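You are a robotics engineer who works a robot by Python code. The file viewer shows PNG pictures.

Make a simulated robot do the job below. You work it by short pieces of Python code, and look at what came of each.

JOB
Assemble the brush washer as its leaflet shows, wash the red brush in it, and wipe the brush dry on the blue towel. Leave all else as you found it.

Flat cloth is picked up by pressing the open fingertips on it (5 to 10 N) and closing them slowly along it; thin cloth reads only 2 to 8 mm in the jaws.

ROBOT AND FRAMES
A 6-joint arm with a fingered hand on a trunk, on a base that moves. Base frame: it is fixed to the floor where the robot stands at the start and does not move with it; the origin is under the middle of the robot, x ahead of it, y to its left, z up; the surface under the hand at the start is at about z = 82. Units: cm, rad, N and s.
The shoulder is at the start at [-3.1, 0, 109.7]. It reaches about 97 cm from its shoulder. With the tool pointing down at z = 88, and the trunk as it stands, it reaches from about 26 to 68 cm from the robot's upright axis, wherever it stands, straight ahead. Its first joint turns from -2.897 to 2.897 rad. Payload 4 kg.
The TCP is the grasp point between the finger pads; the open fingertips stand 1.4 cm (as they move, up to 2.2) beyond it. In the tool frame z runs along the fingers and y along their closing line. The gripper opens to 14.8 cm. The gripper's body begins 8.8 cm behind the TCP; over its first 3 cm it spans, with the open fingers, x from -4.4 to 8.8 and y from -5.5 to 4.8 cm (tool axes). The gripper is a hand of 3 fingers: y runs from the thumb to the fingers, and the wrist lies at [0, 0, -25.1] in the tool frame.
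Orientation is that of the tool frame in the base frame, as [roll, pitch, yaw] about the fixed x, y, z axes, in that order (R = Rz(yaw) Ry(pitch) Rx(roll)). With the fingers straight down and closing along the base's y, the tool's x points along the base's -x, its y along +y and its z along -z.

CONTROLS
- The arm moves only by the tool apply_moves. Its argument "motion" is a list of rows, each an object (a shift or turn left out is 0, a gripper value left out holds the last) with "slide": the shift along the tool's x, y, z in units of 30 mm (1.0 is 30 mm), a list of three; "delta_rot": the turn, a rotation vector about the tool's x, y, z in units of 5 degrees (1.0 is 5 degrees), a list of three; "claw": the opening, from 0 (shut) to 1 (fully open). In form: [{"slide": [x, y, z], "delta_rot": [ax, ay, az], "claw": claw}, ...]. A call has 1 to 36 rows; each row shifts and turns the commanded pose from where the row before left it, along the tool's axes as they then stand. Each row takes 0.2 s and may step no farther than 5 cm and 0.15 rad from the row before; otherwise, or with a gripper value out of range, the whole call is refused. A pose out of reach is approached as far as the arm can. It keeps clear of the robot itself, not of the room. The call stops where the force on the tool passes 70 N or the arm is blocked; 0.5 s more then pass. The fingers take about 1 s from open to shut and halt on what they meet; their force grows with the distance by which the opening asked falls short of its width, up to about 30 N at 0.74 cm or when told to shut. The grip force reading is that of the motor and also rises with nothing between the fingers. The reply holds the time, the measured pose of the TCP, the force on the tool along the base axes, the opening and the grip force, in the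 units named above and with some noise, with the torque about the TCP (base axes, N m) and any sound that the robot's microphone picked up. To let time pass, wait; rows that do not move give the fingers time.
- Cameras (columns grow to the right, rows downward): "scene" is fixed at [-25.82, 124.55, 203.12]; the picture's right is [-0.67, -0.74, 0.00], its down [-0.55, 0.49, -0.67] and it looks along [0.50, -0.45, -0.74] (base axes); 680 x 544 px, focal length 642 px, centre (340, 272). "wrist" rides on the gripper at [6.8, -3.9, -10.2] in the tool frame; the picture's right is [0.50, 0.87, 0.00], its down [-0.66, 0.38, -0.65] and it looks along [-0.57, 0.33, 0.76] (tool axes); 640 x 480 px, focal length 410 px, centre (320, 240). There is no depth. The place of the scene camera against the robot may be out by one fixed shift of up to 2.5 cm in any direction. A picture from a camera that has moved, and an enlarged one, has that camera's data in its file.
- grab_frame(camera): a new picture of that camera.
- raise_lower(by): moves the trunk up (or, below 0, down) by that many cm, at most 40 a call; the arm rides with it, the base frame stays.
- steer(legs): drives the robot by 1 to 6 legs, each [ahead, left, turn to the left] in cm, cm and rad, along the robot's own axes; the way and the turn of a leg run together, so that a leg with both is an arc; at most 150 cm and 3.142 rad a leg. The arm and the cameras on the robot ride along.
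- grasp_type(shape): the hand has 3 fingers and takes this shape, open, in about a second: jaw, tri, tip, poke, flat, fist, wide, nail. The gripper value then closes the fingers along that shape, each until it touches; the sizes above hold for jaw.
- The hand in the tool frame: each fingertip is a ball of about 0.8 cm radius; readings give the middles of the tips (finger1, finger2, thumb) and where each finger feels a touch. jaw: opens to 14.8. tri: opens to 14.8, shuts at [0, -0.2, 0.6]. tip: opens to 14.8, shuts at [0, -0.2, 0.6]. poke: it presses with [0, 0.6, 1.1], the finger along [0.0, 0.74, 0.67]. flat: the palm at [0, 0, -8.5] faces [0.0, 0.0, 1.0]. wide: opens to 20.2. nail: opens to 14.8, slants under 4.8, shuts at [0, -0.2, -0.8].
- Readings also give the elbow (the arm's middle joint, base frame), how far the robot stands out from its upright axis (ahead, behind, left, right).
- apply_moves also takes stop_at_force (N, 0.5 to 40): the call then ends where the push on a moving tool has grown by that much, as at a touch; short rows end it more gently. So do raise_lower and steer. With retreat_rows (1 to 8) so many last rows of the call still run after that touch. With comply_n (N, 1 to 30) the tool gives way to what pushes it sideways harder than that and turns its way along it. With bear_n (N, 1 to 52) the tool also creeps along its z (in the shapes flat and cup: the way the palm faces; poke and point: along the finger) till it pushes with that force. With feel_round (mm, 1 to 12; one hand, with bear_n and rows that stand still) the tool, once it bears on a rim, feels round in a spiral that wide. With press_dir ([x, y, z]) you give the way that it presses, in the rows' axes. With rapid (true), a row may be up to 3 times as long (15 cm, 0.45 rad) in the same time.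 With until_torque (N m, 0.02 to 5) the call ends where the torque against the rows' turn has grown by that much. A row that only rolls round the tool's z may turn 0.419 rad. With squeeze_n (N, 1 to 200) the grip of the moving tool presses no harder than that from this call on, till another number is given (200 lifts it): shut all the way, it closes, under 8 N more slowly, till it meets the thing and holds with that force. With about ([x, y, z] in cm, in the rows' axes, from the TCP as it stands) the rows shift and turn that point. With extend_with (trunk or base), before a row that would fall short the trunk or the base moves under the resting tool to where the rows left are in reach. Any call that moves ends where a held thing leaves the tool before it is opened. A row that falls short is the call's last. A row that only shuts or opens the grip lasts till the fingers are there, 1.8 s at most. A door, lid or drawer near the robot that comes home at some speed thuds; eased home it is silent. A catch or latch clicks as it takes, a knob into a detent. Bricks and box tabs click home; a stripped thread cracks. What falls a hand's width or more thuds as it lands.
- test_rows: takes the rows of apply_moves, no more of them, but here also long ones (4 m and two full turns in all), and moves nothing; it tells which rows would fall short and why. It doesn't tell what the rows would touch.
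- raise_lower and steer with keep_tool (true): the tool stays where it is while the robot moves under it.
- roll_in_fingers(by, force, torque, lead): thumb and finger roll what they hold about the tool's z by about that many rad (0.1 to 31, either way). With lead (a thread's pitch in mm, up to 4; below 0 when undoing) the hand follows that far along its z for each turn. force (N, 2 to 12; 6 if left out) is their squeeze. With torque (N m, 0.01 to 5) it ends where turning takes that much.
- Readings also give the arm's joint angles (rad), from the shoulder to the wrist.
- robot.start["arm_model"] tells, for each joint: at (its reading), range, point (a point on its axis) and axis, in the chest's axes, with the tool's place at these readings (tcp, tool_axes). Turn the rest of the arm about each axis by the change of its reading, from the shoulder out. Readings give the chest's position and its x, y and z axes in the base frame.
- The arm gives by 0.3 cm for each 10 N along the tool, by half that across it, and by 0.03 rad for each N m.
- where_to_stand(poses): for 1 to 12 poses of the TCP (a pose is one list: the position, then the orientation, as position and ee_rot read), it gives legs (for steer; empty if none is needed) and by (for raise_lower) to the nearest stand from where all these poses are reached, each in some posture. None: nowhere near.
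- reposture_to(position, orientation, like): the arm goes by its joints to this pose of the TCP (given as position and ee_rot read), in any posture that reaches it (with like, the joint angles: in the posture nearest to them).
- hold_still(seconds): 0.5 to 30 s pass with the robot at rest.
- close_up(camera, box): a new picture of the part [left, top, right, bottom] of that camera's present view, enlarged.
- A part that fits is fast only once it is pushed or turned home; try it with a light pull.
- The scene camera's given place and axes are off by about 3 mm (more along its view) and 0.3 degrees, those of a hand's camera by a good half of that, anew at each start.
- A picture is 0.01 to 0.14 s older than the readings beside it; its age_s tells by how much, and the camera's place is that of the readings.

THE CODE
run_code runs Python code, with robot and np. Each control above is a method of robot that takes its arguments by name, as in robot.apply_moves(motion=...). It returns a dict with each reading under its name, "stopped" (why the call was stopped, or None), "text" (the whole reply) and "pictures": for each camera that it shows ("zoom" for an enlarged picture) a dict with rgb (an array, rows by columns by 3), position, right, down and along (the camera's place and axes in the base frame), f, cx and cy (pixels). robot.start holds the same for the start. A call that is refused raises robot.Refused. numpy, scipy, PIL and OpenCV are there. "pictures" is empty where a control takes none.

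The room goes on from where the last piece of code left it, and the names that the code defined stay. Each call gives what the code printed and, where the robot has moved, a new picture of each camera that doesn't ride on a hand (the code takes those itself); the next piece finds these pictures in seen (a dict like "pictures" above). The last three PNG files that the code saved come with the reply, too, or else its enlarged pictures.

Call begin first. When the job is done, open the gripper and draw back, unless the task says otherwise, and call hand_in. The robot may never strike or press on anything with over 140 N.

Request:
begin()

```text
The code runs in /workdir/runs/start0.
time_s: 0.0
position: [40.03, 2.62, 108.58]
ee_rot: [-3.142, 0.0, -3.141]
contact_force: [0.3, 0.2, 0.7]
torque: [0.01, -0.05, -0.04]
finger_gap: 14.76
grip_force: 0.1
shape: jaw
fingertips: [[7.12, 4.08, 0.58], [-7.17, 4.14, 0.66], [-0.1, -8.16, 0.62]]
joint angles: [-0.066, 0.03, 0.0, 1.852, -0.012, 1.105, -1.499]
elbow: [7.54, 0.33, 145.97]
trunk travel left (down, up): [-24.9, 6.8]
robot x, y, heading: [-0.17, 0.13, -0.004]
stands out: [48.3, 29.3, 36.7, 26.0]
chest position: [-6.06, 0.02, 110.11]
chest axes: [[0.9879, 0.0, -0.155], [0.0, 1.0, 0.0], [0.155, 0.0, 0.9879]]
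at 0 s; pictures: scene
```

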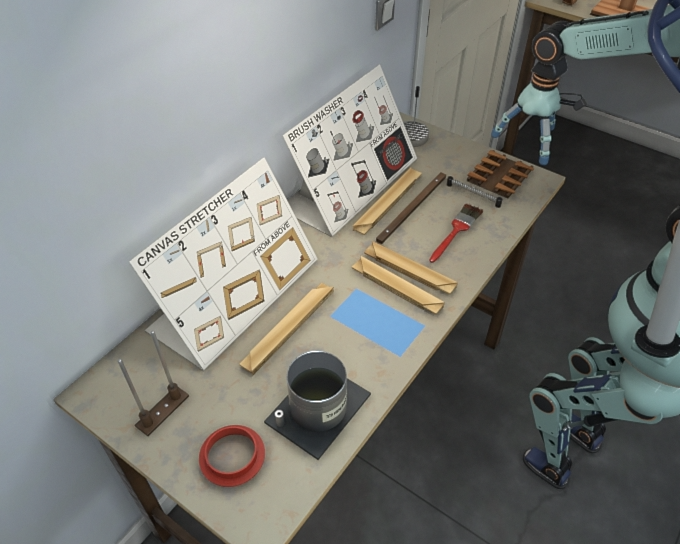

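```python
from PIL import Image
import json
print(robot.start.keys())
print(robot.start['text'])
print(robot.start['arm_model'])
def save(p,name):
    Image.fromarray(np.asarray(p['rgb']).astype(np.uint8)).save(name)
r=robot.close_up(camera='scene',box=[270,55,430,245]); save(r['pictures']['zoom'],'a.png'); print(r['text'], r['pictures']['zoom']['rgb'].shape)
r=robot.close_up(camera='scene',box=[100,310,380,510]); save(r['pictures']['zoom'],'b.png')
r=robot.close_up(camera='scene',box=[370,100,570,280]); save(r['pictures']['zoom'],'c.png')
```

```text
dict_keys(['stopped', 'text', 'time_s', 'position', 'ee_rot', 'contact_force', 'torque', 'finger_gap', 'grip_force', 'shape', 'fingertips', 'joint angles', 'elbow', 'trunk travel left (down, up)', 'robot x, y, heading', 'stands out', 'chest position', 'chest axes', 'pictures', 'arm_model'])
time_s: 0.0
position: [40.03, 2.62, 108.58]
ee_rot: [-3.142, 0.0, -3.141]
contact_force: [0.3, 0.2, 0.7]
torque: [0.01, -0.05, -0.04]
finger_gap: 14.76
grip_force: 0.1
shape: jaw
fingertips: [[7.12, 4.08, 0.58], [-7.17, 4.14, 0.66], [-0.1, -8.16, 0.62]]
joint angles: [-0.066, 0.03, 0.0, 1.852, -0.012, 1.105, -1.499]
elbow: [7.54, 0.33, 145.97]
trunk travel left (down, up): [-24.9, 6.8]
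robot x, y, heading: [-0.17, 0.13, -0.004]
stands out: [48.3, 29.3, 36.7, 26.0]
chest position: [-6.06, 0.02, 110.11]
chest axes: [[0.9879, 0.0, -0.155], [0.0, 1.0, 0.0], [0.155, 0.0, 0.9879]]
{'at': [-0.06632, 0.03002, 0.0, 1.85145, -0.01152, 1.10462, -1.49994], 'range': [[-2.86234, 2.86234], [-1.46608, 2.05949], [0.0, 0.0], [0.03491, 2.56563], [-2.86234, 2.86234], [-2.00713, 2.00713], [-3.00197, 3.00197]], 'point': [[3.0, 0.0, -16.75], [3.0, 0.0, 0.0], [3.34, 0.02, 11.23], [7.92, 0.33, 37.31], [19.58, 1.1, 37.55], [41.91, 2.58, 30.36], [42.99, 2.58, 23.45]], 'axis': [[0.0, 0.0, -1.0], [-0.0663, 0.9978, 0.0], [0.0, 0.0, 0.0], [-0.0663, 0.9978, 0.0], [0.95, 0.0631, -0.3057], [-0.0698, 0.9975, -0.0109], [0.1552, 0.0, -0.9879]], 'slides': [False, False, False, False, False, False, False], 'tcp': [45.8, 2.58, 5.6], 'tool_axes': [[-0.9879, 0.0001, -0.1552], [0.0001, 1.0, 0.0], [0.1552, 0.0, -0.9879]]}
2.86 times; it has an f, cx and cy of its own (544, 680, 3)
at 0 s; pictures: a.png, b.png, c.png
```

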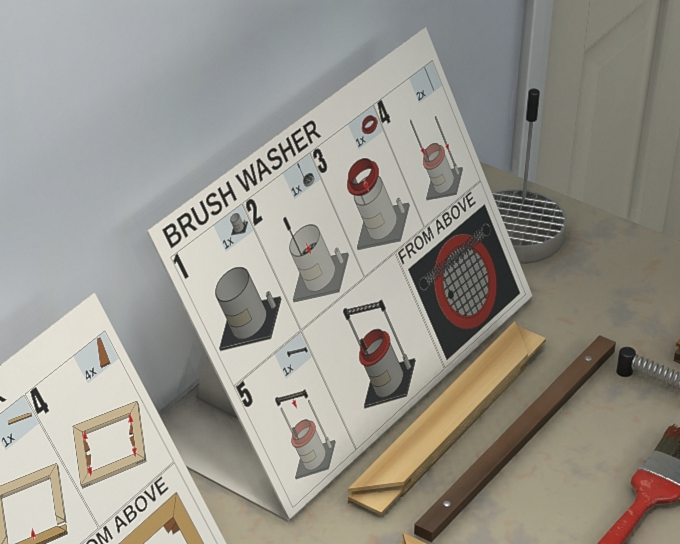

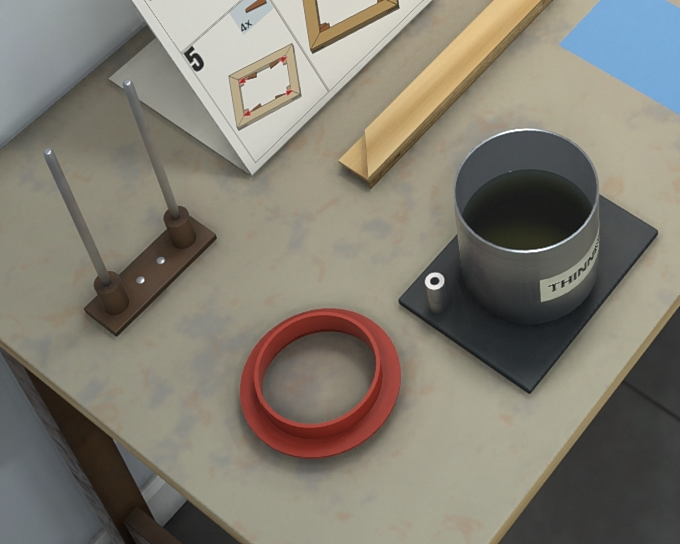

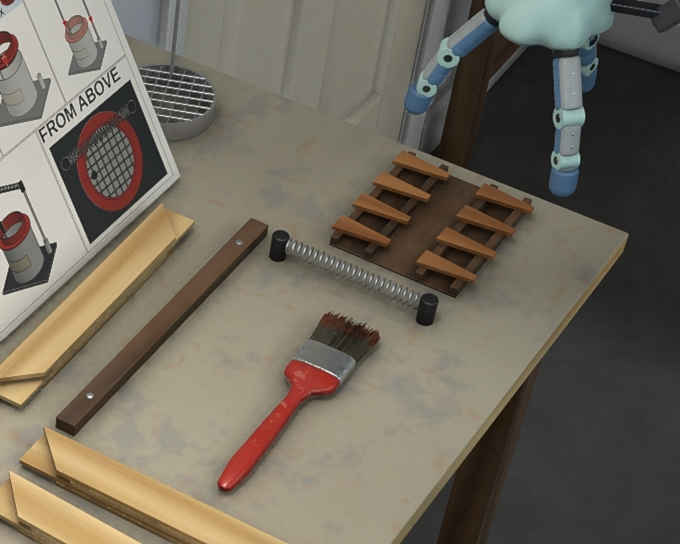

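```python
r=robot.close_up(camera='scene',box=[285,110,375,190]); save(r['pictures']['zoom'],'a.png')
r=robot.close_up(camera='scene',box=[335,70,425,150]); save(r['pictures']['zoom'],'b.png')
r=robot.close_up(camera='scene',box=[310,125,425,230]); save(r['pictures']['zoom'],'c.png')
```

```text
at 0 s; pictures: a.png, b.png, c.png
```

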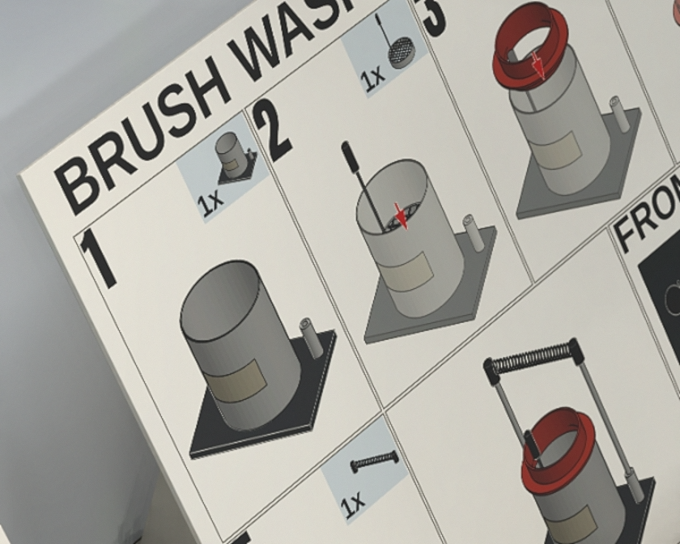

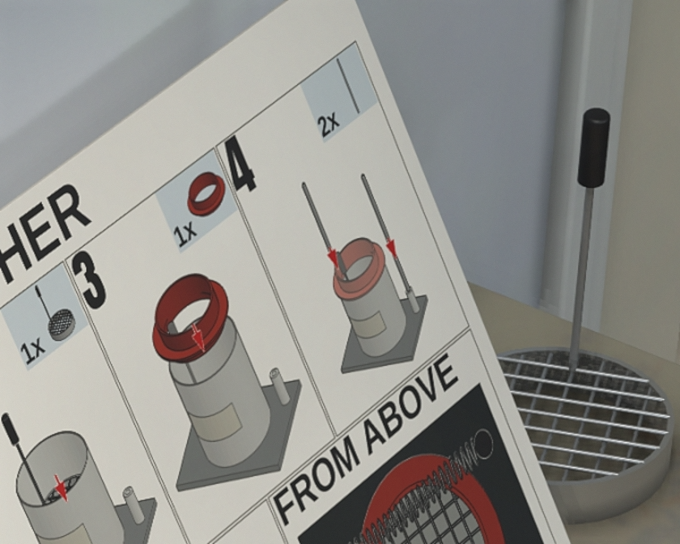

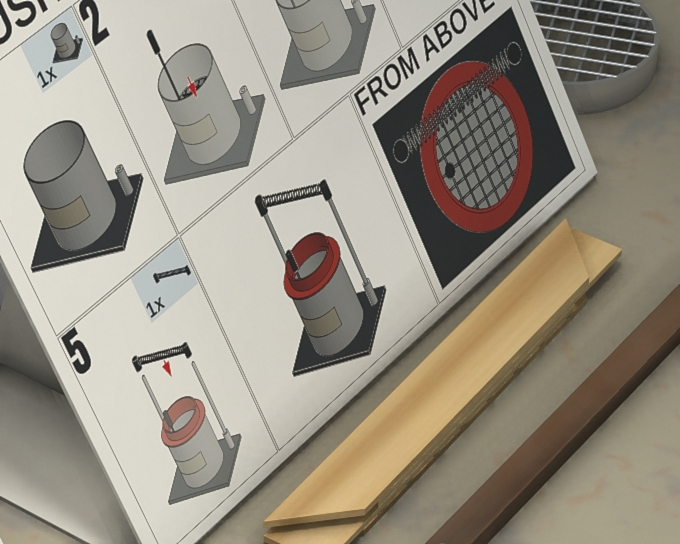

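```python
r=robot.grab_frame(camera='wrist'); p=r['pictures']['wrist']; save(p,'a.png'); print({k:v for k,v in p.items() if k!='rgb'})
print({k:v for k,v in robot.start['pictures']['scene'].items() if k!='rgb'})
```

```text
{'position': array([ 33.23,  -1.27, 118.76]), 'right': array([-4.994e-01,  8.664e-01,  6.000e-04]), 'down': array([0.6564, 0.3779, 0.653 ]), 'along': array([ 0.5654,  0.3265, -0.7574]), 'f': 409.8, 'cx': 320.0, 'cy': 240.0, 'age_s': 0.114}
{'position': array([-25.82, 124.55, 203.12]), 'right': array([-0.6672, -0.7448,  0.    ]), 'down': array([-0.5515,  0.4941, -0.6721]), 'along': array([ 0.5006, -0.4484, -0.7405]), 'f': 642.0, 'cx': 340.0, 'cy': 272.0, 'age_s': 0.135}
at 0 s; pictures: a.png
```

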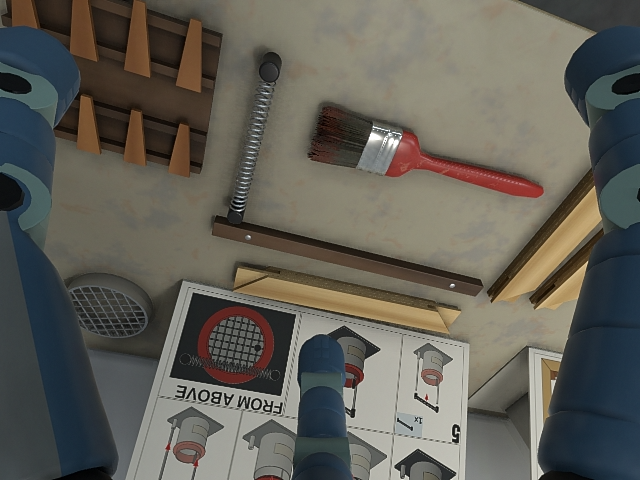

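```python
from scipy.spatial.transform import Rotation as Rot
import cv2, time
np.set_printoptions(precision=2,suppress=True)
def ray(p,u,v):
    d=np.array(p['along'])+np.array(p['right'])*(u-p['cx'])/p['f']+np.array(p['down'])*(v-p['cy'])/p['f']
    return np.array(p['position'],float),d/np.linalg.norm(d)
def onz(p,u,v,z):
    o,d=ray(p,u,v); return o+d*(z-o[2])/d[2]
def proj(p,X):
    X=np.asarray(X,float)-np.array(p['position']); z=X@np.array(p['along'])
    return np.stack([p['cx']+p['f']*(X@np.array(p['right']))/z,p['cy']+p['f']*(X@np.array(p['down']))/z],-1)
def tri(obs):
    A=np.zeros((3,3));b=np.zeros(3);L=[]
    for p,u,v in obs:
        o,d=ray(p,u,v);M=np.eye(3)-np.outer(d,d);A+=M;b+=M@o;L.append((o,M))
    X=np.linalg.solve(A,b); return X,[round(float(np.linalg.norm(M@(X-o))),2) for o,M in L]
S0=robot.start['pictures']['scene']; W0=p
for n,uv,z in [('pot base corners',(264,421),83),('',(319,459),83),('',(371,393),83),('ring',(232,456),83),('rodstand',(161,412),83),('sieve',(416,132),84),('springA',(450,181),85),('springB',(499,200),85),('brush tip',(471,208),83),('handle end',(432,261),83),('towel',(332,316),82),('',(356,290),82),('',(424,326),82),('',(400,356),82),('table',(565,177),82),('',(55,400),82),('',(290,541),82),('leaflet1',(333,236),82),('',(416,158),82),('leaf2',(203,370),82),('',(318,260),82)]:
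    print(n,uv,onz(S0,*uv,z))
print(tri([(S0,432,261),(W0,543,190)]))
print(tri([(S0,499,199),(W0,270,72)]))
print(tri([(S0,440,180),(W0,248,237)]))
print(tri([(S0,387,234),(W0,452,286)]))
r=robot.close_up(camera='wrist',box=[150,270,330,420]); Image.fromarray(r['pictures']['zoom']['rgb'][::-1,::-1]).save('a.png')
r=robot.close_up(camera='wrist',box=[280,310,490,480]); Image.fromarray(r['pictures']['zoom']['rgb'][::-1,::-1]).save('b.png')
r=robot.close_up(camera='wrist',box=[200,40,440,230]); Image.fromarray(r['pictures']['zoom']['rgb']).save('c.png')
```

```text
pot base corners (264, 421) [34.69 91.65 83.  ]
 (319, 459) [20.6  88.61 83.  ]
 (371, 393) [24.66 70.36 83.  ]
ring (232, 456) [ 32.72 101.19  83.  ]
rodstand (161, 412) [ 50.87 106.54  83.  ]
sieve (416, 132) [82.86 -4.67 84.  ]
springA (450, 181) [59.21  6.28 85.  ]
springB (499, 200) [44.72  2.32 85.  ]
brush tip (471, 208) [48.99  8.69 83.  ]
handle end (432, 261) [42.47 31.68 83.  ]
towel (332, 316) [46.73 62.15 82.  ]
 (356, 290) [48.91 52.28 82.  ]
 (424, 326) [29.94 47.92 82.  ]
 (400, 356) [27.7  58.27 82.  ]
table (565, 177) [ 40.  -23.3  82. ]
 (55, 400) [ 69.31 121.88  82.  ]
 (290, 541) [ 12.28 102.82  82.  ]
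leaflet1 (333, 236) [67.03 43.9  82.  ]
 (416, 158) [75.49  2.82 82.  ]
leaf2 (203, 370) [54.46 93.8  82.  ]
 (318, 260) [62.99 52.65 82.  ]
(array([42.6 , 31.34, 82.54]), [0.12, 0.12])
(array([45.45,  0.99, 84.02]), [0.11, 0.11])
(array([62.7 ,  6.6 , 83.69]), [0.27, 0.27])
(array([58.03, 32.8 , 82.56]), [0.42, 0.42])
at 0 s; pictures: a.png, b.png, c.png
```

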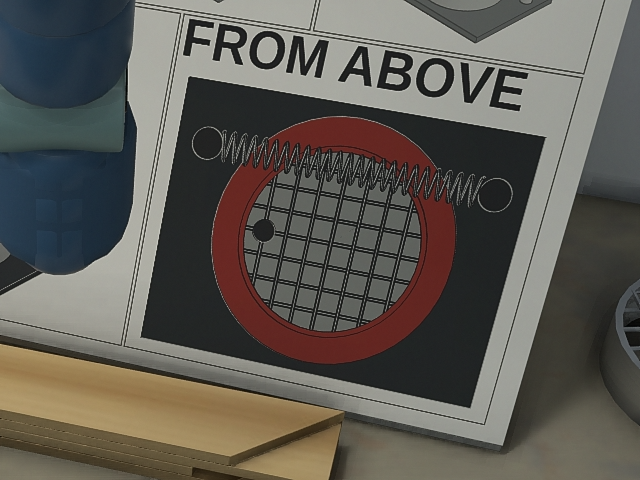

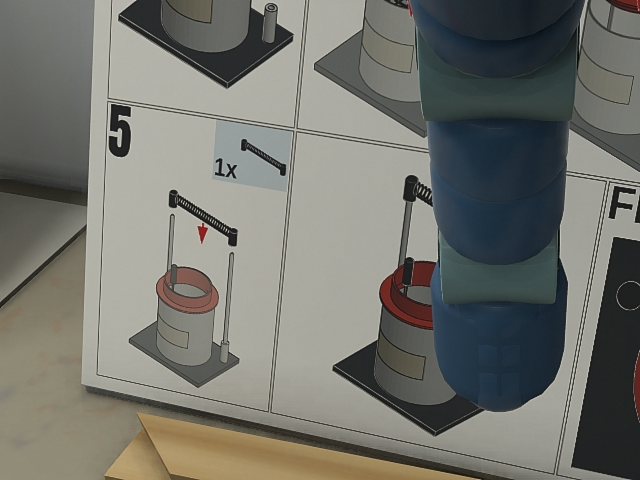

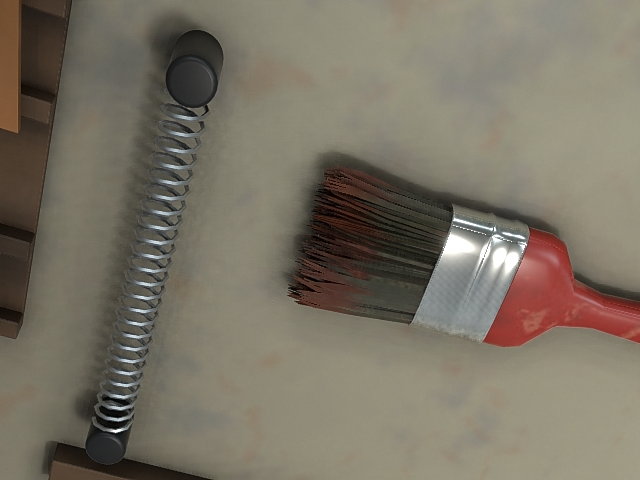

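```python
ST={'r':robot.start}
def Rof(r): return Rot.from_euler('xyz',r['ee_rot']).as_matrix()
def upd(r):
    if 'position' in r: ST['r']=r
    return r
def cur(): r=ST['r']; return np.array(r['position'],float),Rof(r)
def brief(r=None):
    r=r or ST['r']
    print('t',r['time_s'],'pos',r['position'],'rot',r['ee_rot'],'F',r['contact_force'],'T',r['torque'],'gap',r['finger_gap'],'grip',r['grip_force'],'stop',r['stopped'])
def Rdown(yaw=0.0):
    # yaw 0: tool x=-X, y=+Y
    return Rot.from_euler('z',yaw).as_matrix()@np.diag([-1.,1,-1])
def eul(R): return [float(x) for x in Rot.from_matrix(R).as_euler('xyz')]
def mkrows(wps,p0=None,R0=None,step=3.0,astep=0.12,claw=None):
    if p0 is None: p0,R0=cur()
    rows=[];p=np.array(p0,float);R=R0
    for wp in wps:
        P=np.array(wp[0],float); Q=wp[1] if wp[1] is not None else R
        rv=Rot.from_matrix(R.T@Q).as_rotvec()
        n=max(1,int(np.ceil(max(np.linalg.norm(P-p)/step,np.linalg.norm(rv)/astep)-1e-9)))
        dp=(P-p)/n; dR=Rot.from_rotvec(rv/n).as_matrix()
        for i in range(n):
            row={'slide':[float(x) for x in R.T@dp/3.0],'delta_rot':[float(x) for x in rv/n/np.radians(5)]}
            if claw is not None: row['claw']=float(claw)
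            rows.append(row); R=R@dR
        p=P
    return rows
def run(rows,**kw):
    for i in range(0,len(rows),36):
        r=upd(robot.apply_moves(motion=rows[i:i+36],**kw))
        if r['stopped']: break
    return r
def goto(P,Q=None,step=3.0,astep=0.12,claw=None,quiet=False,**kw):
    r=run(mkrows([(P,Q)],step=step,astep=astep,claw=claw),**kw)
    if not quiet: brief(r)
    return r
def test(wps):
    r=robot.test_rows(motion=mkrows(wps,step=10,astep=0.4)); print(r['text']); return r
def wrist(name=None):
    p=robot.grab_frame(camera='wrist')['pictures']['wrist']
    if name: save(p,name)
    return p
def zoom(cam,box,name=None):
    p=robot.close_up(camera=cam,box=[int(round(b)) for b in box])['pictures']['zoom']
    if name: save(p,name)
    return p
def zoomat(cam,pic,X,half=50,name=None):
    u,v=proj(pic,X); h,w=pic['rgb'].shape[:2]; hx=half*w/h
    u=min(max(u,hx),w-hx); v=min(max(v,half),h-half)
    return zoom(cam,[u-hx,v-half,u+hx,v+half],name)
print(robot.where_to_stand(poses=[[85,-3,100]+eul(Rdown(0)),[85,-3,115]+eul(Rdown(0))])['text'])
print(robot.where_to_stand(poses=[[30,82,100]+eul(Rdown(0)),[30,82,125]+eul(Rdown(0)),[50,106,103]+eul(Rdown(0)),[33,101,85]+eul(Rdown(0))])['text'])
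test([([65,-8,115],Rdown(0))])
```

```text
legs: [[67.5, -45.0, 0.0], [0.0, 0.0, 0.262]]
by: 0.0
legs: [[7.5, 75.0, 0.0]]
by: 0.0
would fall short: row 3 (row 3: the arm is stretched; short by 2.9 cm and 0.0 rad; the last pose is in reach with the trunk moved by 5.0 cm; with extend_with the robot looks for a place from which the rows are in reach)
fingertips at the last pose, as now bent (base frame): [[57.9, -3.9, 114.4], [72.1, -3.9, 114.4], [65.0, -16.2, 114.4]]
at 0 s; pictures: scene
```

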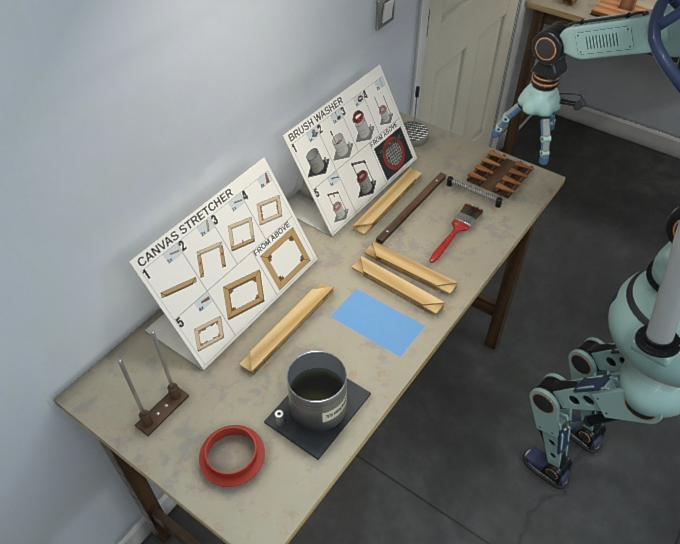

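```python
zoom('scene',[400,0,680,224],'a.png')
zoom('scene',[430,200,680,520],'b.png')
r=goto([58,-8,113],Rdown(0))
W1=wrist('c.png'); print(r['text'])
```

```text
t 2.1 pos [57.99, -8.03, 113.19] rot [3.14, -0.002, -3.141] F [0.0, -0.3, 0.1] T [0.01, 0.01, 0.02] gap 14.76 grip 0.1 stop None
time_s: 2.1
position: [57.99, -8.03, 113.19]
ee_rot: [3.14, -0.002, -3.141]
contact_force: [0.0, -0.3, 0.1]
torque: [0.01, 0.01, 0.02]
finger_gap: 14.76
grip_force: 0.1
shape: jaw
fingertips: [[7.12, 4.08, 0.58], [-7.17, 4.14, 0.66], [-0.1, -8.16, 0.62]]
joint angles: [0.141, 0.541, 0.0, 0.923, 0.023, 1.525, -1.712]
elbow: [23.75, -3.13, 136.18]
joints allow a turn about the tool's z of: [4.712, -1.222]
trunk travel left (down, up): [-24.9, 6.8]
robot x, y, heading: [-0.17, 0.13, -0.004]
stands out: [66.2, 29.3, 36.7, 26.0]
chest position: [-6.06, 0.03, 110.11]
chest axes: [[0.9879, 0.0, -0.1549], [0.0, 1.0, -0.0001], [0.1549, 0.0001, 0.9879]]
at 2 s; pictures: scene, a.png, b.png, c.png
```

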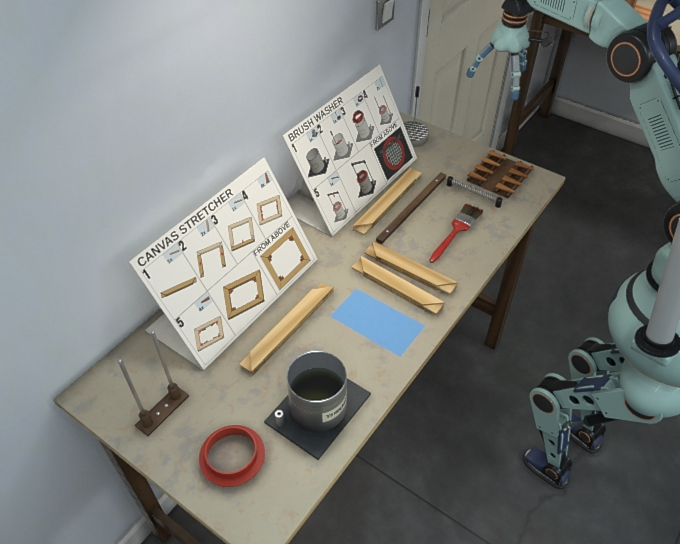

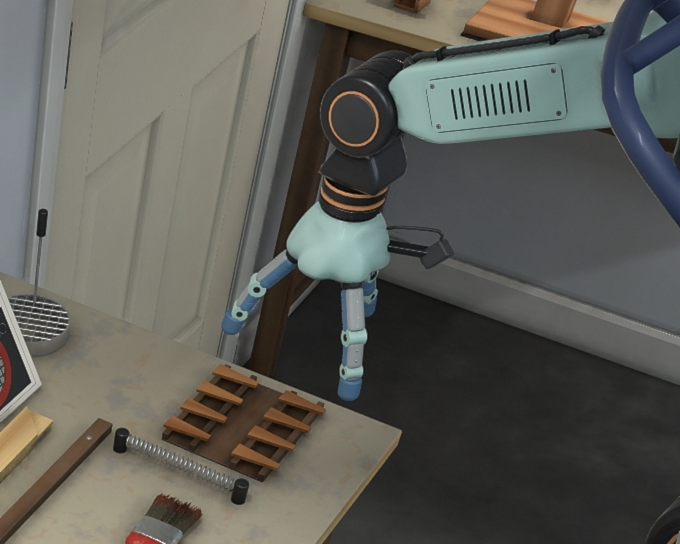

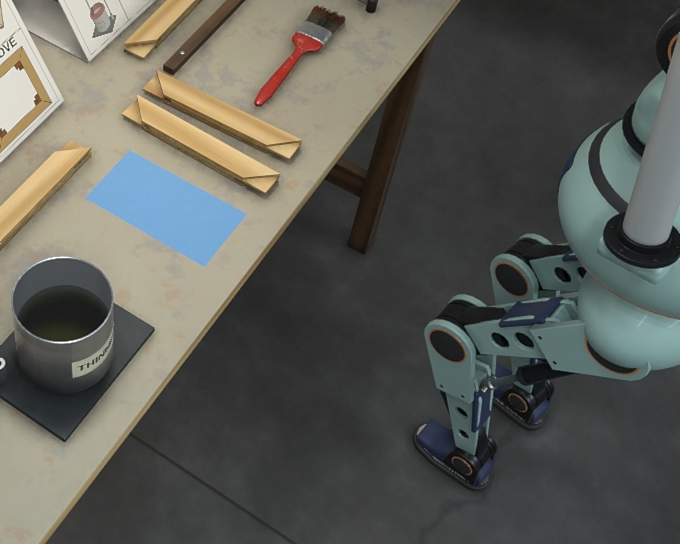

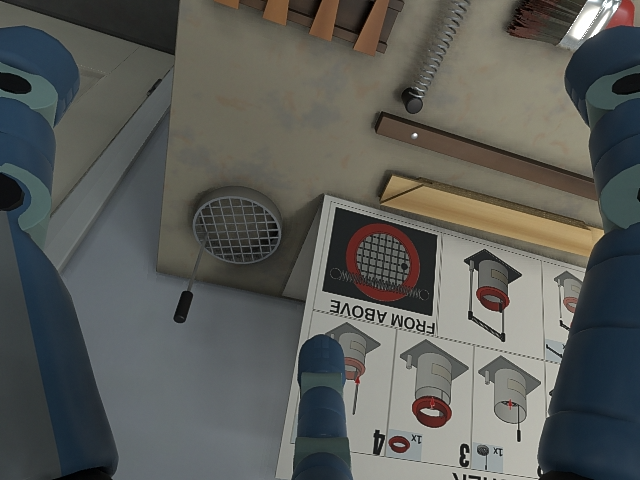

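```python
Z1=zoom('wrist',[140,175,340,335],'a.png')
Z2=zoom('scene',[380,75,455,150],'b.png')
z=zoom('wrist',[330,240,560,460]); Image.fromarray(z['rgb'][::-1,::-1]).save('c.png')
for uv in [(157,270),(180,0),(283,297),(324,195)]: print(onz(W1,*uv,82))
print(onz(S0,486,347,0),onz(S0,524,455,0),onz(S0,565,487,0))
```

```text
[ 98.36 -11.23  82.  ]
[ 63.86 -18.68  82.  ]
[94.63  6.85 82.  ]
[75.47  2.82 82.  ]
[ 44.72 -14.35   0.  ] [ 7.34 11.01  0.  ] [-8.55 10.12 -0.  ]
at 2 s; pictures: a.png, b.png, c.png
```

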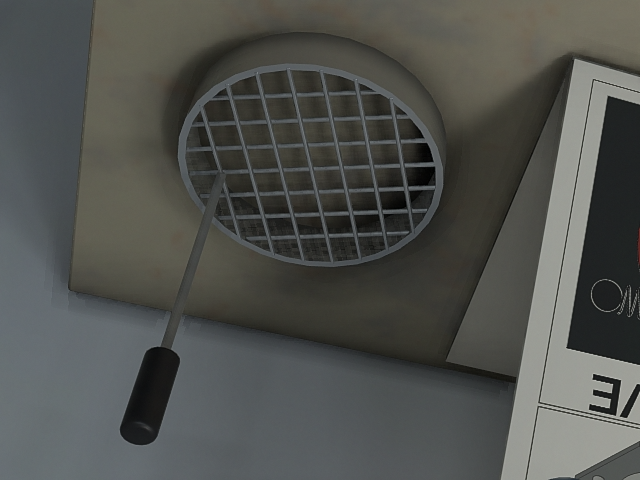

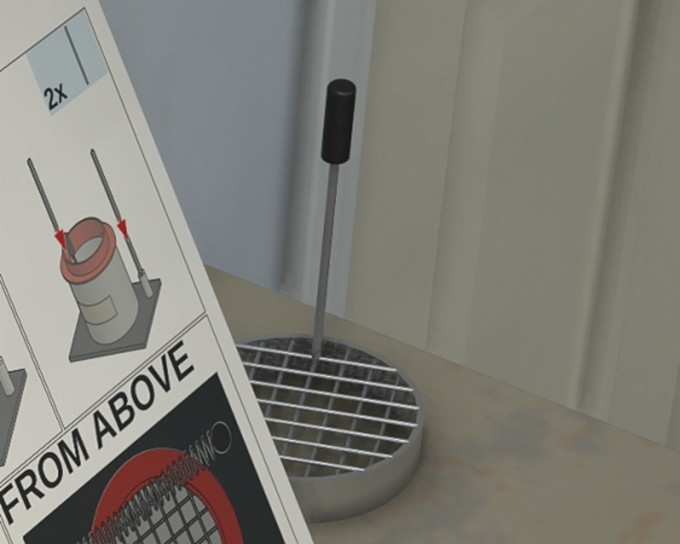

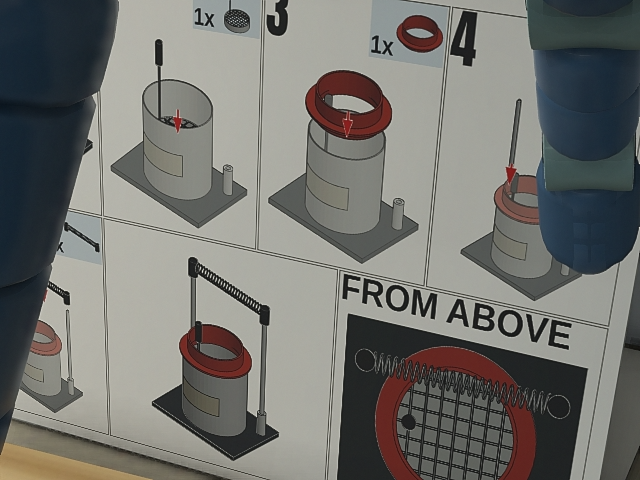

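```python
print('top',tri([(Z1,138,433),(Z2,342,85)]))
print('base',tri([(Z1,221,177),(Z2,316,360)]))
print('knobbot',tri([(Z1,163,358),(Z2,335,159)]))
def fitcircle(P):
    P=np.array(P)[:,:2];A=np.c_[2*P,np.ones(len(P))];s=np.linalg.lstsq(A,(P**2).sum(1),rcond=None)[0]
    R=np.sqrt(s[2]+s[0]**2+s[1]**2); return s[:2],R,np.std(np.linalg.norm(P-s[:2],axis=1))
for z in (84,84.5,85):
    print(z,fitcircle([onz(Z1,u,v,z) for u,v in [(178,150),(290,64),(443,175),(335,266),(230,243),(395,103),(215,86),(410,238)]]),
      fitcircle([onz(Z2,u,v,z) for u,v in [(421,415),(300,335),(320,478),(400,372),(390,462),(250,340)]]))
for tilt in (0,0.3,0.5,0.8):
    Q=Rot.from_euler('y',-tilt).as_matrix()@Rdown(0)
    print(tilt,Q[:,2],robot.where_to_stand(poses=[[86,-5,98]+eul(Q),[86,-5,108]+eul(Q)])['text'])
```

```text
top (array([86.55, -7.59, 97.23]), [0.13, 0.13])
base (array([86.55, -7.58, 83.73]), [0.25, 0.25])
knobbot (array([86.54, -7.56, 93.8 ]), [0.21, 0.21])
84 (array([84.65, -4.49]), np.float64(5.433546459728456), np.float64(0.10104945121666246)) (array([84.07, -4.13]), np.float64(5.230842647017934), np.float64(0.06213486022187082))
84.5 (array([84.23, -4.59]), np.float64(5.36427636207736), np.float64(0.09976121241991677)) (array([83.61, -3.59]), np.float64(5.2088864572634), np.float64(0.061874052380111656))
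85 (array([83.8 , -4.68]), np.float64(5.295006264426606), np.float64(0.09847297362317385)) (array([83.15, -3.05]), np.float64(5.186930267509811), np.float64(0.06161324453834679))
0 [ 0.  0. -1.] legs: [[60.0, -45.0, 0.0], [0.0, 0.0, 0.262]]
by: 0.0
0.3 [ 0.3   0.   -0.96] legs: [[60.0, -52.5, 0.0]]
by: 0.0
0.5 [ 0.48  0.   -0.88] legs: [[22.5, 7.5, 0.0]]
by: 0.0
0.8 [ 0.72  0.   -0.7 ] legs: [[15.0, 0.0, 0.0]]
by: 0.0
at 2 s; pictures: scene
```

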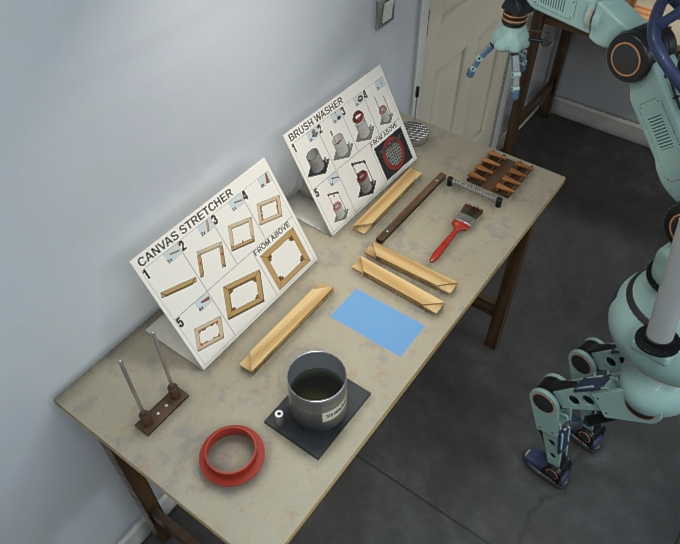

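```python
for uv in [(505,168),(552,112),(600,132),(650,152),(470,150),(490,160)]: print(uv,onz(S0,*uv,0))
for uv in [(526,3),(545,12),(580,20)]: print(uv,onz(S0,*uv,82))
zoom('scene',[470,0,630,180],'a.png')
r=goto([45,-8,118],Rot.from_euler('x',-0.5).as_matrix()@Rdown(-1.7))
W2=wrist('b.png'); print(W2['along'],r['joint angles'])
```

```text
(505, 168) [ 108.75 -106.95    0.  ]
(552, 112) [ 122.26 -165.24    0.  ]
(600, 132) [  94.1 -168.8    0. ]
(650, 152) [  67.18 -172.89    0.  ]
(470, 150) [ 130.07 -105.2     0.  ]
(490, 160) [ 117.88 -106.39    0.  ]
(526, 3) [ 116.28 -105.4    82.  ]
(545, 12) [ 106.32 -104.68   82.  ]
(580, 20) [  93.01 -109.41   82.  ]
t 5.6 pos [45.03, -8.2, 117.82] rot [3.065, 0.499, 1.416] F [0.0, -0.4, 0.3] T [-0.01, 0.03, -0.05] gap 14.76 grip 0.0 stop None
[ 0.25 -0.9  -0.37] [-0.096, 0.119, 0.0, 1.548, -0.527, 1.395, 0.342]
at 6 s; pictures: scene, a.png, b.png
```

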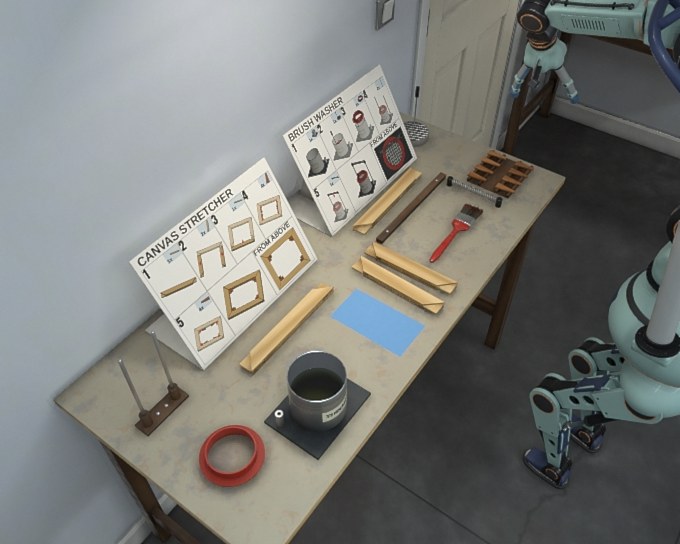

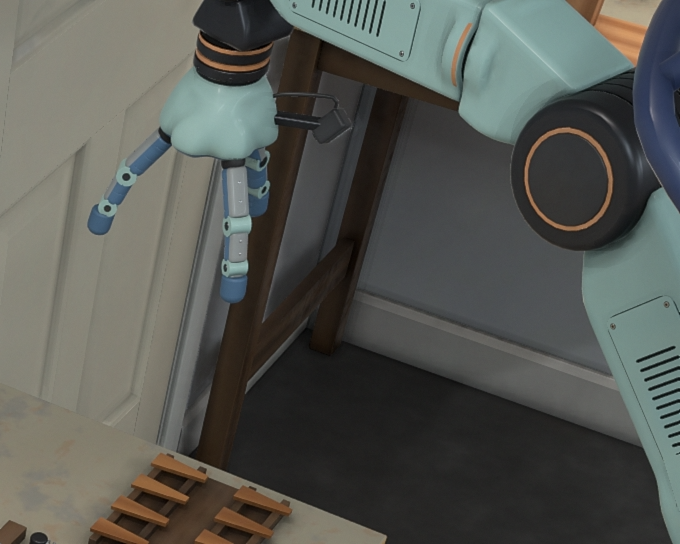

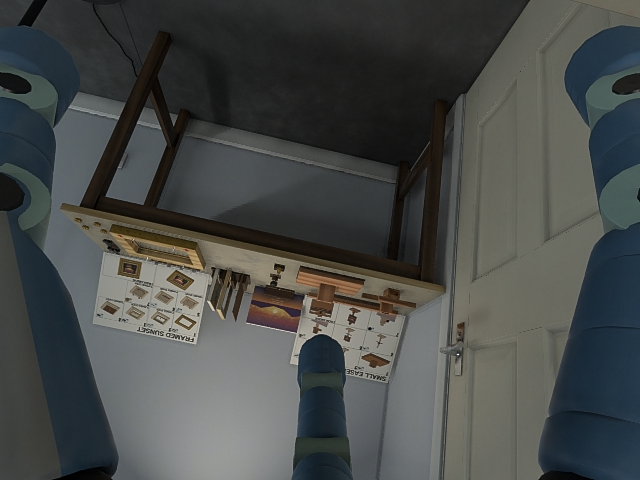

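```python
for uv,z in [((100,0),0),((163,34),0),((441,102),0),((62,206),82),((444,291),82)]: print(uv,onz(W2,*uv,z))
r=goto([38,0,118],Rdown(0))
def base():
    return np.array(ST['r']['robot x, y, heading'],float)
def drive(x,y,h,**kw):
    b=base(); c,s=np.cos(b[2]),np.sin(b[2]); dx,dy=x-b[0],y-b[1]
    legs=[]
    if np.hypot(dx,dy)>0.3: legs.append([float(c*dx+s*dy),float(-s*dx+c*dy),0.0])
    if abs(h-b[2])>0.01: legs.append([0.0,0.0,float(h-b[2])])
    r=upd(robot.steer(legs=legs,**kw)); brief(r); print('base',r['robot x, y, heading']); return r
r=drive(5,-58,0); print(r['text'])
```

```text
(100, 0) [ -21.52 -135.35    0.  ]
(163, 34) [   1.54 -139.67    0.  ]
(441, 102) [ 114.21 -114.94    0.  ]
(62, 206) [  -2.8  -132.83   82.  ]
(444, 291) [ 117.44 -107.75   82.  ]
t 9.0 pos [37.99, 0.37, 118.15] rot [3.137, -0.002, -3.137] F [-0.8, 1.2, 0.8] T [-0.02, -0.01, 0.01] gap 14.76 grip 0.0 stop None
t 14.5 pos [43.27, -58.4, 118.18] rot [3.136, -0.003, 3.138] F [-0.1, -0.1, 0.2] T [-0.04, -0.02, 0.05] gap 14.76 grip 0.1 stop None
base [5.26, -58.64, -0.005]
time_s: 14.5
position: [43.27, -58.4, 118.18]
ee_rot: [3.136, -0.003, 3.138]
contact_force: [-0.1, -0.1, 0.2]
torque: [-0.04, -0.02, 0.05]
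finger_gap: 14.76
grip_force: 0.1
shape: jaw
fingertips: [[7.12, 4.08, 0.58], [-7.17, 4.14, 0.66], [-0.1, -8.16, 0.62]]
joint angles: [-0.007, -0.08, 0.0, 1.709, 0.005, 1.361, -1.567]
elbow: [9.14, -58.37, 146.71]
trunk travel left (down, up): [-24.9, 6.8]
robot x, y, heading: [5.26, -58.64, -0.005]
stands out: [46.2, 29.4, 36.6, 26.0]
chest position: [-0.8, -58.57, 110.08]
chest axes: [[0.988, -0.0044, -0.1546], [0.0045, 1.0, 0.0003], [0.1546, -0.001, 0.988]]
at 14 s; pictures: scene
```

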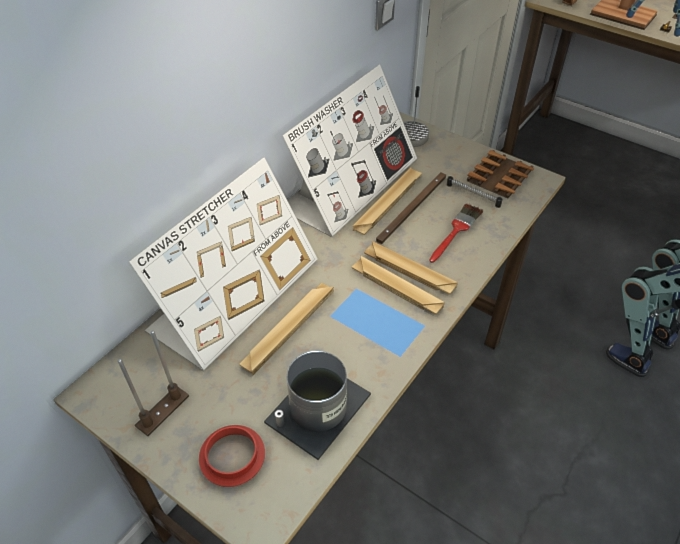

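```python
r=drive(5.3,-58.6,0.85)
r=drive(50,-54,0.85); print(r['text'])
W=wrist('a.png')
```

```text
t 17.0 pos [30.32, -30.0, 118.21] rot [3.135, -0.005, -2.297] F [-0.6, -0.5, 0.5] T [0.0, -0.02, -0.02] gap 14.76 grip 0.2 stop None
base [5.53, -58.79, 0.848]
t 20.3 pos [73.95, -25.44, 118.09] rot [3.138, -0.002, -2.286] F [-0.2, 0.1, -0.4] T [-0.02, -0.02, 0.05] gap 14.76 grip 0.1 stop None
base [49.47, -54.32, 0.856]
time_s: 20.3
position: [73.95, -25.44, 118.09]
ee_rot: [3.138, -0.002, -2.286]
contact_force: [-0.2, 0.1, -0.4]
torque: [-0.02, -0.02, 0.05]
finger_gap: 14.76
grip_force: 0.1
shape: jaw
fingertips: [[7.12, 4.08, 0.58], [-7.17, 4.14, 0.66], [-0.1, -8.16, 0.62]]
joint angles: [-0.007, -0.08, 0.0, 1.709, 0.005, 1.361, -1.566]
elbow: [51.66, -51.63, 147.14]
trunk travel left (down, up): [-24.9, 6.8]
robot x, y, heading: [49.47, -54.32, 0.856]
stands out: [46.2, 29.4, 36.7, 26.0]
chest position: [45.2, -58.91, 110.23]
chest axes: [[0.6488, 0.7451, -0.1544], [-0.7542, 0.6566, -0.0004], [0.1011, 0.1167, 0.988]]
at 20 s; pictures: scene, a.png
```

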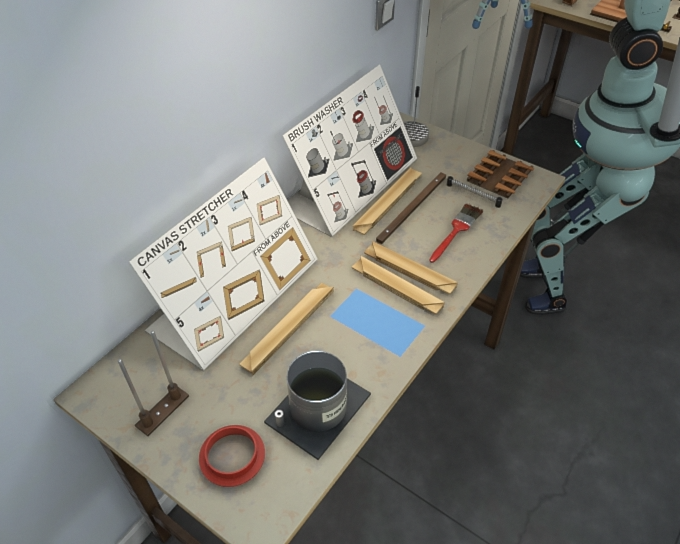

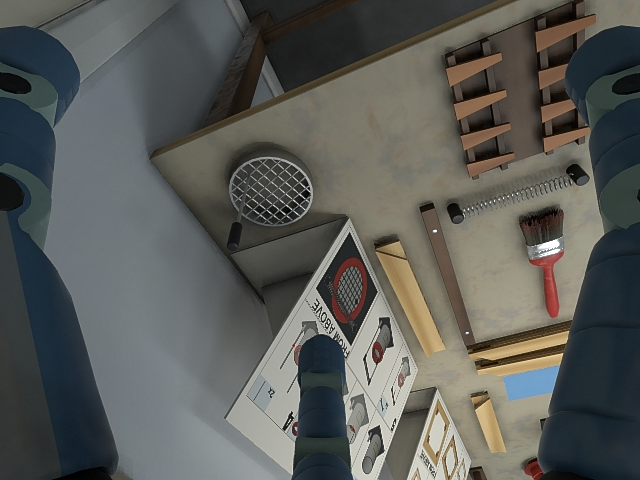

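```python
W3=W
Z3=zoomat('wrist',W3,[85.5,-6,89],70)
QS=Rdown(np.radians(90))
r=goto([84,-12,108],QS,claw=0.45); print(r['fingertips'],r['joint angles'])
W4=wrist('a.png'); Z4=zoomat('wrist',W4,[85.5,-6,91],110,'b.png'); save(Z3,'c.png')
for Z in (Z3,Z4): print(proj(Z,[[86.55,-7.58,97.23],[86.55,-7.58,83.9]]))
```

```text
t 22.2 pos [84.09, -11.75, 108.06] rot [3.141, -0.002, -1.566] F [-0.5, 0.9, 0.2] T [-0.04, 0.03, 0.0] gap 6.45 grip 0.2 stop None
[[3.19, 1.81, 0.52], [-3.16, 1.77, 0.5], [-0.06, -4.15, 0.63]] [-0.031, 0.424, 0.0, 1.269, -0.005, 1.295, -2.258]
[[237.35 369.32]
 [296.08 128.85]]
[[280.81 272.54]
 [333.13 108.77]]
at 22 s; pictures: scene, a.png, b.png, c.png
```

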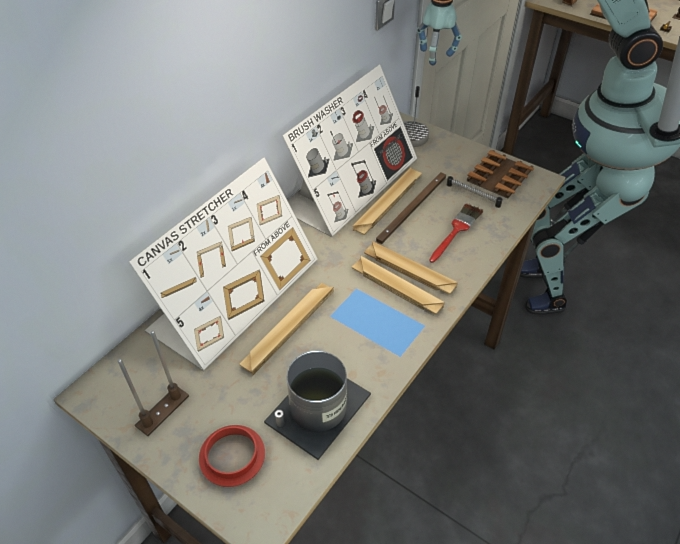

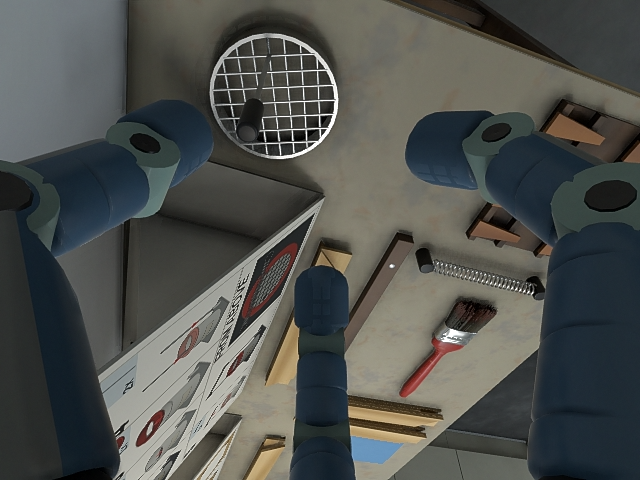

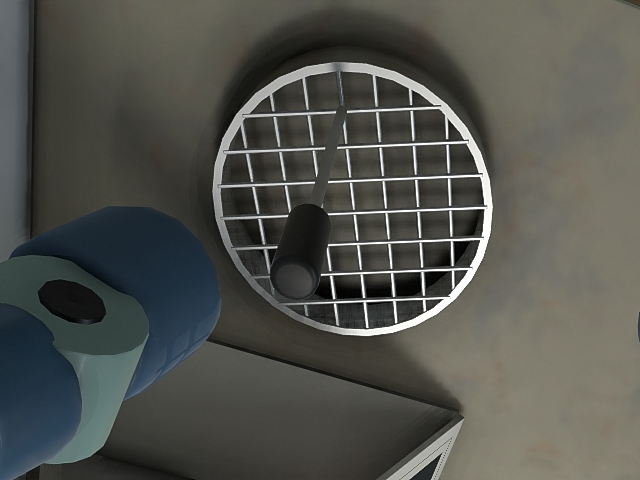

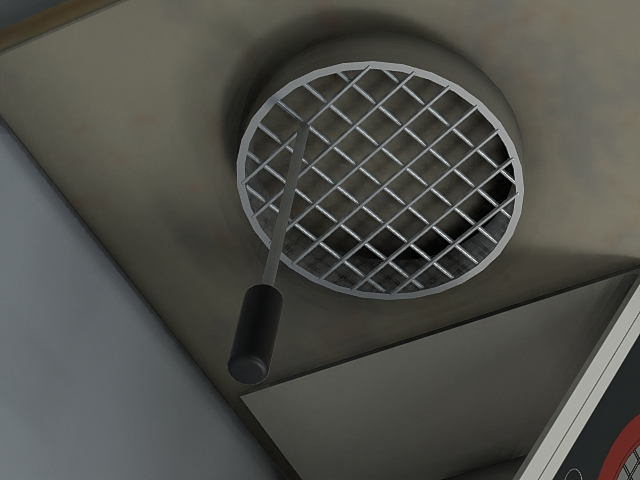

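```python
print('top',tri([(Z1,138,433),(Z3,247,369),(Z4,294,280)]))
print('base',tri([(Z1,221,177),(Z3,304,127),(Z4,342,110)]))
for z in (83.5,84,84.5):
    print(z,fitcircle([onz(Z1,u,v,z) for u,v in [(178,150),(290,64),(443,175),(335,266),(230,243),(395,103),(215,86),(410,238)]]),
      fitcircle([onz(Z4,u,v,z) for u,v in [(213,190),(339,62),(493,208),(366,336),(240,110),(446,94),(460,298),(255,293)]]),
      fitcircle([onz(Z3,u,v,z) for u,v in [(237,170),(372,61),(524,185),(395,299),(460,87),(480,272),(270,98)]]))
```

```text
top (array([86.2 , -7.71, 97.55]), [0.09, 0.09, 0.02])
base (array([86.24, -7.74, 84.28]), [0.16, 0.12, 0.08])
83.5 (array([85.08, -4.4 ]), np.float64(5.502816557378716), np.float64(0.1023376900134084)) (array([84.09, -4.32]), np.float64(5.601640572594741), np.float64(0.07896924387268237)) (array([84.28, -4.17]), np.float64(5.484640576813289), np.float64(0.010933111200868309))
84 (array([84.65, -4.49]), np.float64(5.433546459728456), np.float64(0.10104945121666246)) (array([84.15, -4.52]), np.float64(5.521087788979051), np.float64(0.07783364933898321)) (array([84.15, -4.49]), np.float64(5.423523565704489), np.float64(0.01081128023138863))
84.5 (array([84.23, -4.59]), np.float64(5.36427636207736), np.float64(0.09976121241991677)) (array([84.21, -4.73]), np.float64(5.440535005364253), np.float64(0.0766980548052856)) (array([84.01, -4.81]), np.float64(5.362406554596849), np.float64(0.010689449261912367))
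at 22 s; pictures: none, as the robot has not moved
```

```python
for z in (93,95,97): print(z,onz(S0,317.5,375,z))
r=goto([86.2,-7.72,102],QS,claw=0.35)
r=goto([86.2,-7.72,96.7],QS,step=1.5,stop_at_force=5)
W=wrist('a.png'); print(r['fingertips'])
```

```text
93 [30.71 80.02 93.  ]
95 [29.69 80.83 95.  ]
97 [28.66 81.64 97.  ]
t 23.3 pos [86.24, -7.51, 101.88] rot [-3.141, 0.002, -1.576] F [-0.1, 0.4, 0.0] T [0.02, 0.02, 0.03] gap 5.15 grip 0.2 stop None
t 25.7 pos [86.14, -7.81, 96.7] rot [-3.14, 0.002, -1.568] F [-0.4, 0.2, 0.8] T [0.02, 0.02, 0.01] gap 5.18 grip 0.1 stop None
[[2.97, 1.71, 0.6], [-2.82, 1.73, 0.59], [0.06, -3.33, 0.56]]
at 26 s; pictures: scene, a.png
```

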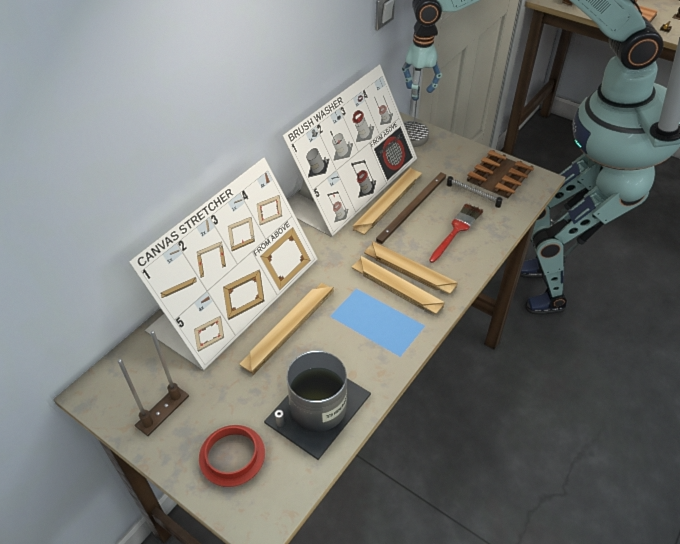

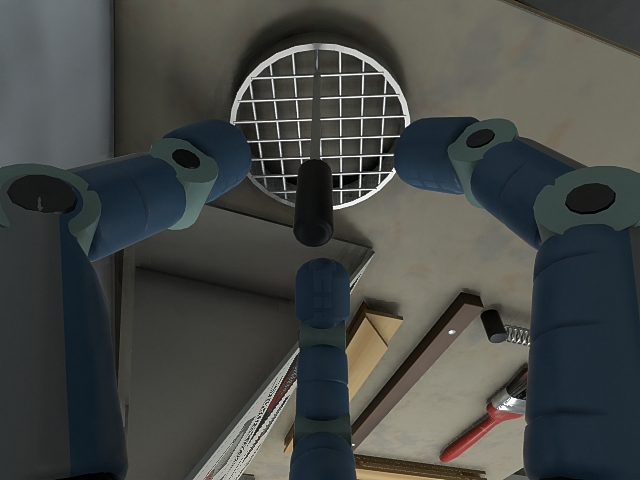

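```python
def claw(v,n=1,**kw):
    r=upd(robot.apply_moves(motion=[{'claw':float(v)}]*n,**kw)); brief(r); print(r['fingertips']); return r
def rel(d,Q=None,**kw):
    p,R=cur(); return goto(p+np.array(d,float),Q,**kw)
r=claw(0.17)
r=claw(0.0,squeeze_n=25); print(r['text'])
Wg=wrist('a.png')
r=rel([0,0,4],step=1.0)
r=upd(robot.hold_still(seconds=1)); print(r['text'])
Wg2=wrist('b.png')
zoom('scene',[370,50,470,160],'c.png')
```

```text
t 27.0 pos [86.13, -7.83, 96.71] rot [-3.14, 0.002, -1.568] F [0.4, 0.8, -0.4] T [0.0, 0.01, 0.02] gap 2.53 grip 0.1 stop None
[[1.5, 0.76, 0.52], [-1.53, 0.85, 0.43], [0.01, -1.81, 0.49]]
t 28.6 pos [86.13, -7.82, 96.69] rot [-3.14, 0.002, -1.568] F [0.1, -1.2, 0.0] T [0.01, -0.03, 0.01] gap 0.81 grip 17.6 stop None
[[0.69, 0.44, 0.56], [-1.09, 0.72, 0.61], [-0.02, -1.09, 0.54]]
time_s: 28.6
position: [86.13, -7.82, 96.69]
ee_rot: [-3.14, 0.002, -1.568]
contact_force: [0.1, -1.2, 0.0]
mean force: [0.2, -0.04, 0.15]
torque: [0.01, -0.03, 0.01]
finger_gap: 0.81
grip_force: 17.6
shape: jaw
fingertips: [[0.69, 0.44, 0.56], [-1.09, 0.72, 0.61], [-0.02, -1.09, 0.54]]
touch: [[0.18, 0.18, 0.53], [-0.71, 0.35, 0.62], [-0.07, -0.61, 0.51]]
joint angles: [-0.045, 0.637, 0.0, 1.223, -0.007, 1.121, -2.243]
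elbow: [65.73, -33.74, 133.04]
joints allow a turn about the tool's z of: [5.236, -0.698]
trunk travel left (down, up): [-24.9, 6.8]
robot x, y, heading: [49.52, -54.32, 0.856]
stands out: [64.2, 29.3, 36.7, 26.0]
chest position: [45.29, -58.84, 110.17]
chest axes: [[0.6487, 0.7451, -0.155], [-0.7542, 0.6566, 0.0], [0.1018, 0.1169, 0.9879]]
t 29.9 pos [86.09, -7.98, 100.84] rot [-3.14, 0.0, -1.568] F [-0.3, 0.1, -1.9] T [-0.03, 0.02, 0.01] gap 0.81 grip 24.7 stop None
time_s: 30.9
position: [86.09, -7.98, 100.82]
ee_rot: [-3.14, 0.0, -1.568]
contact_force: [0.1, 0.5, 0.4]
mean force: [0.01, -0.23, -0.72]
torque: [-0.01, -0.05, 0.05]
finger_gap: 0.81
grip_force: 24.6
shape: jaw
fingertips: [[0.52, 0.46, 0.58], [-1.09, 0.72, 0.61], [-0.02, -1.09, 0.54]]
touch: [[0.22, 0.32, 0.48], [-0.64, 0.42, 0.44], [-0.03, -0.72, 0.53]]
joint angles: [-0.047, 0.6, 0.0, 1.171, -0.009, 1.211, -2.241]
elbow: [65.43, -34.19, 134.27]
trunk travel left (down, up): [-24.9, 6.8]
robot x, y, heading: [49.52, -54.32, 0.856]
stands out: [64.2, 29.3, 36.7, 26.0]
chest position: [45.29, -58.84, 110.17]
chest axes: [[0.6487, 0.7451, -0.155], [-0.7542, 0.6566, 0.0], [0.1018, 0.1169, 0.9879]]
at 31 s; pictures: scene, a.png, b.png, c.png
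```

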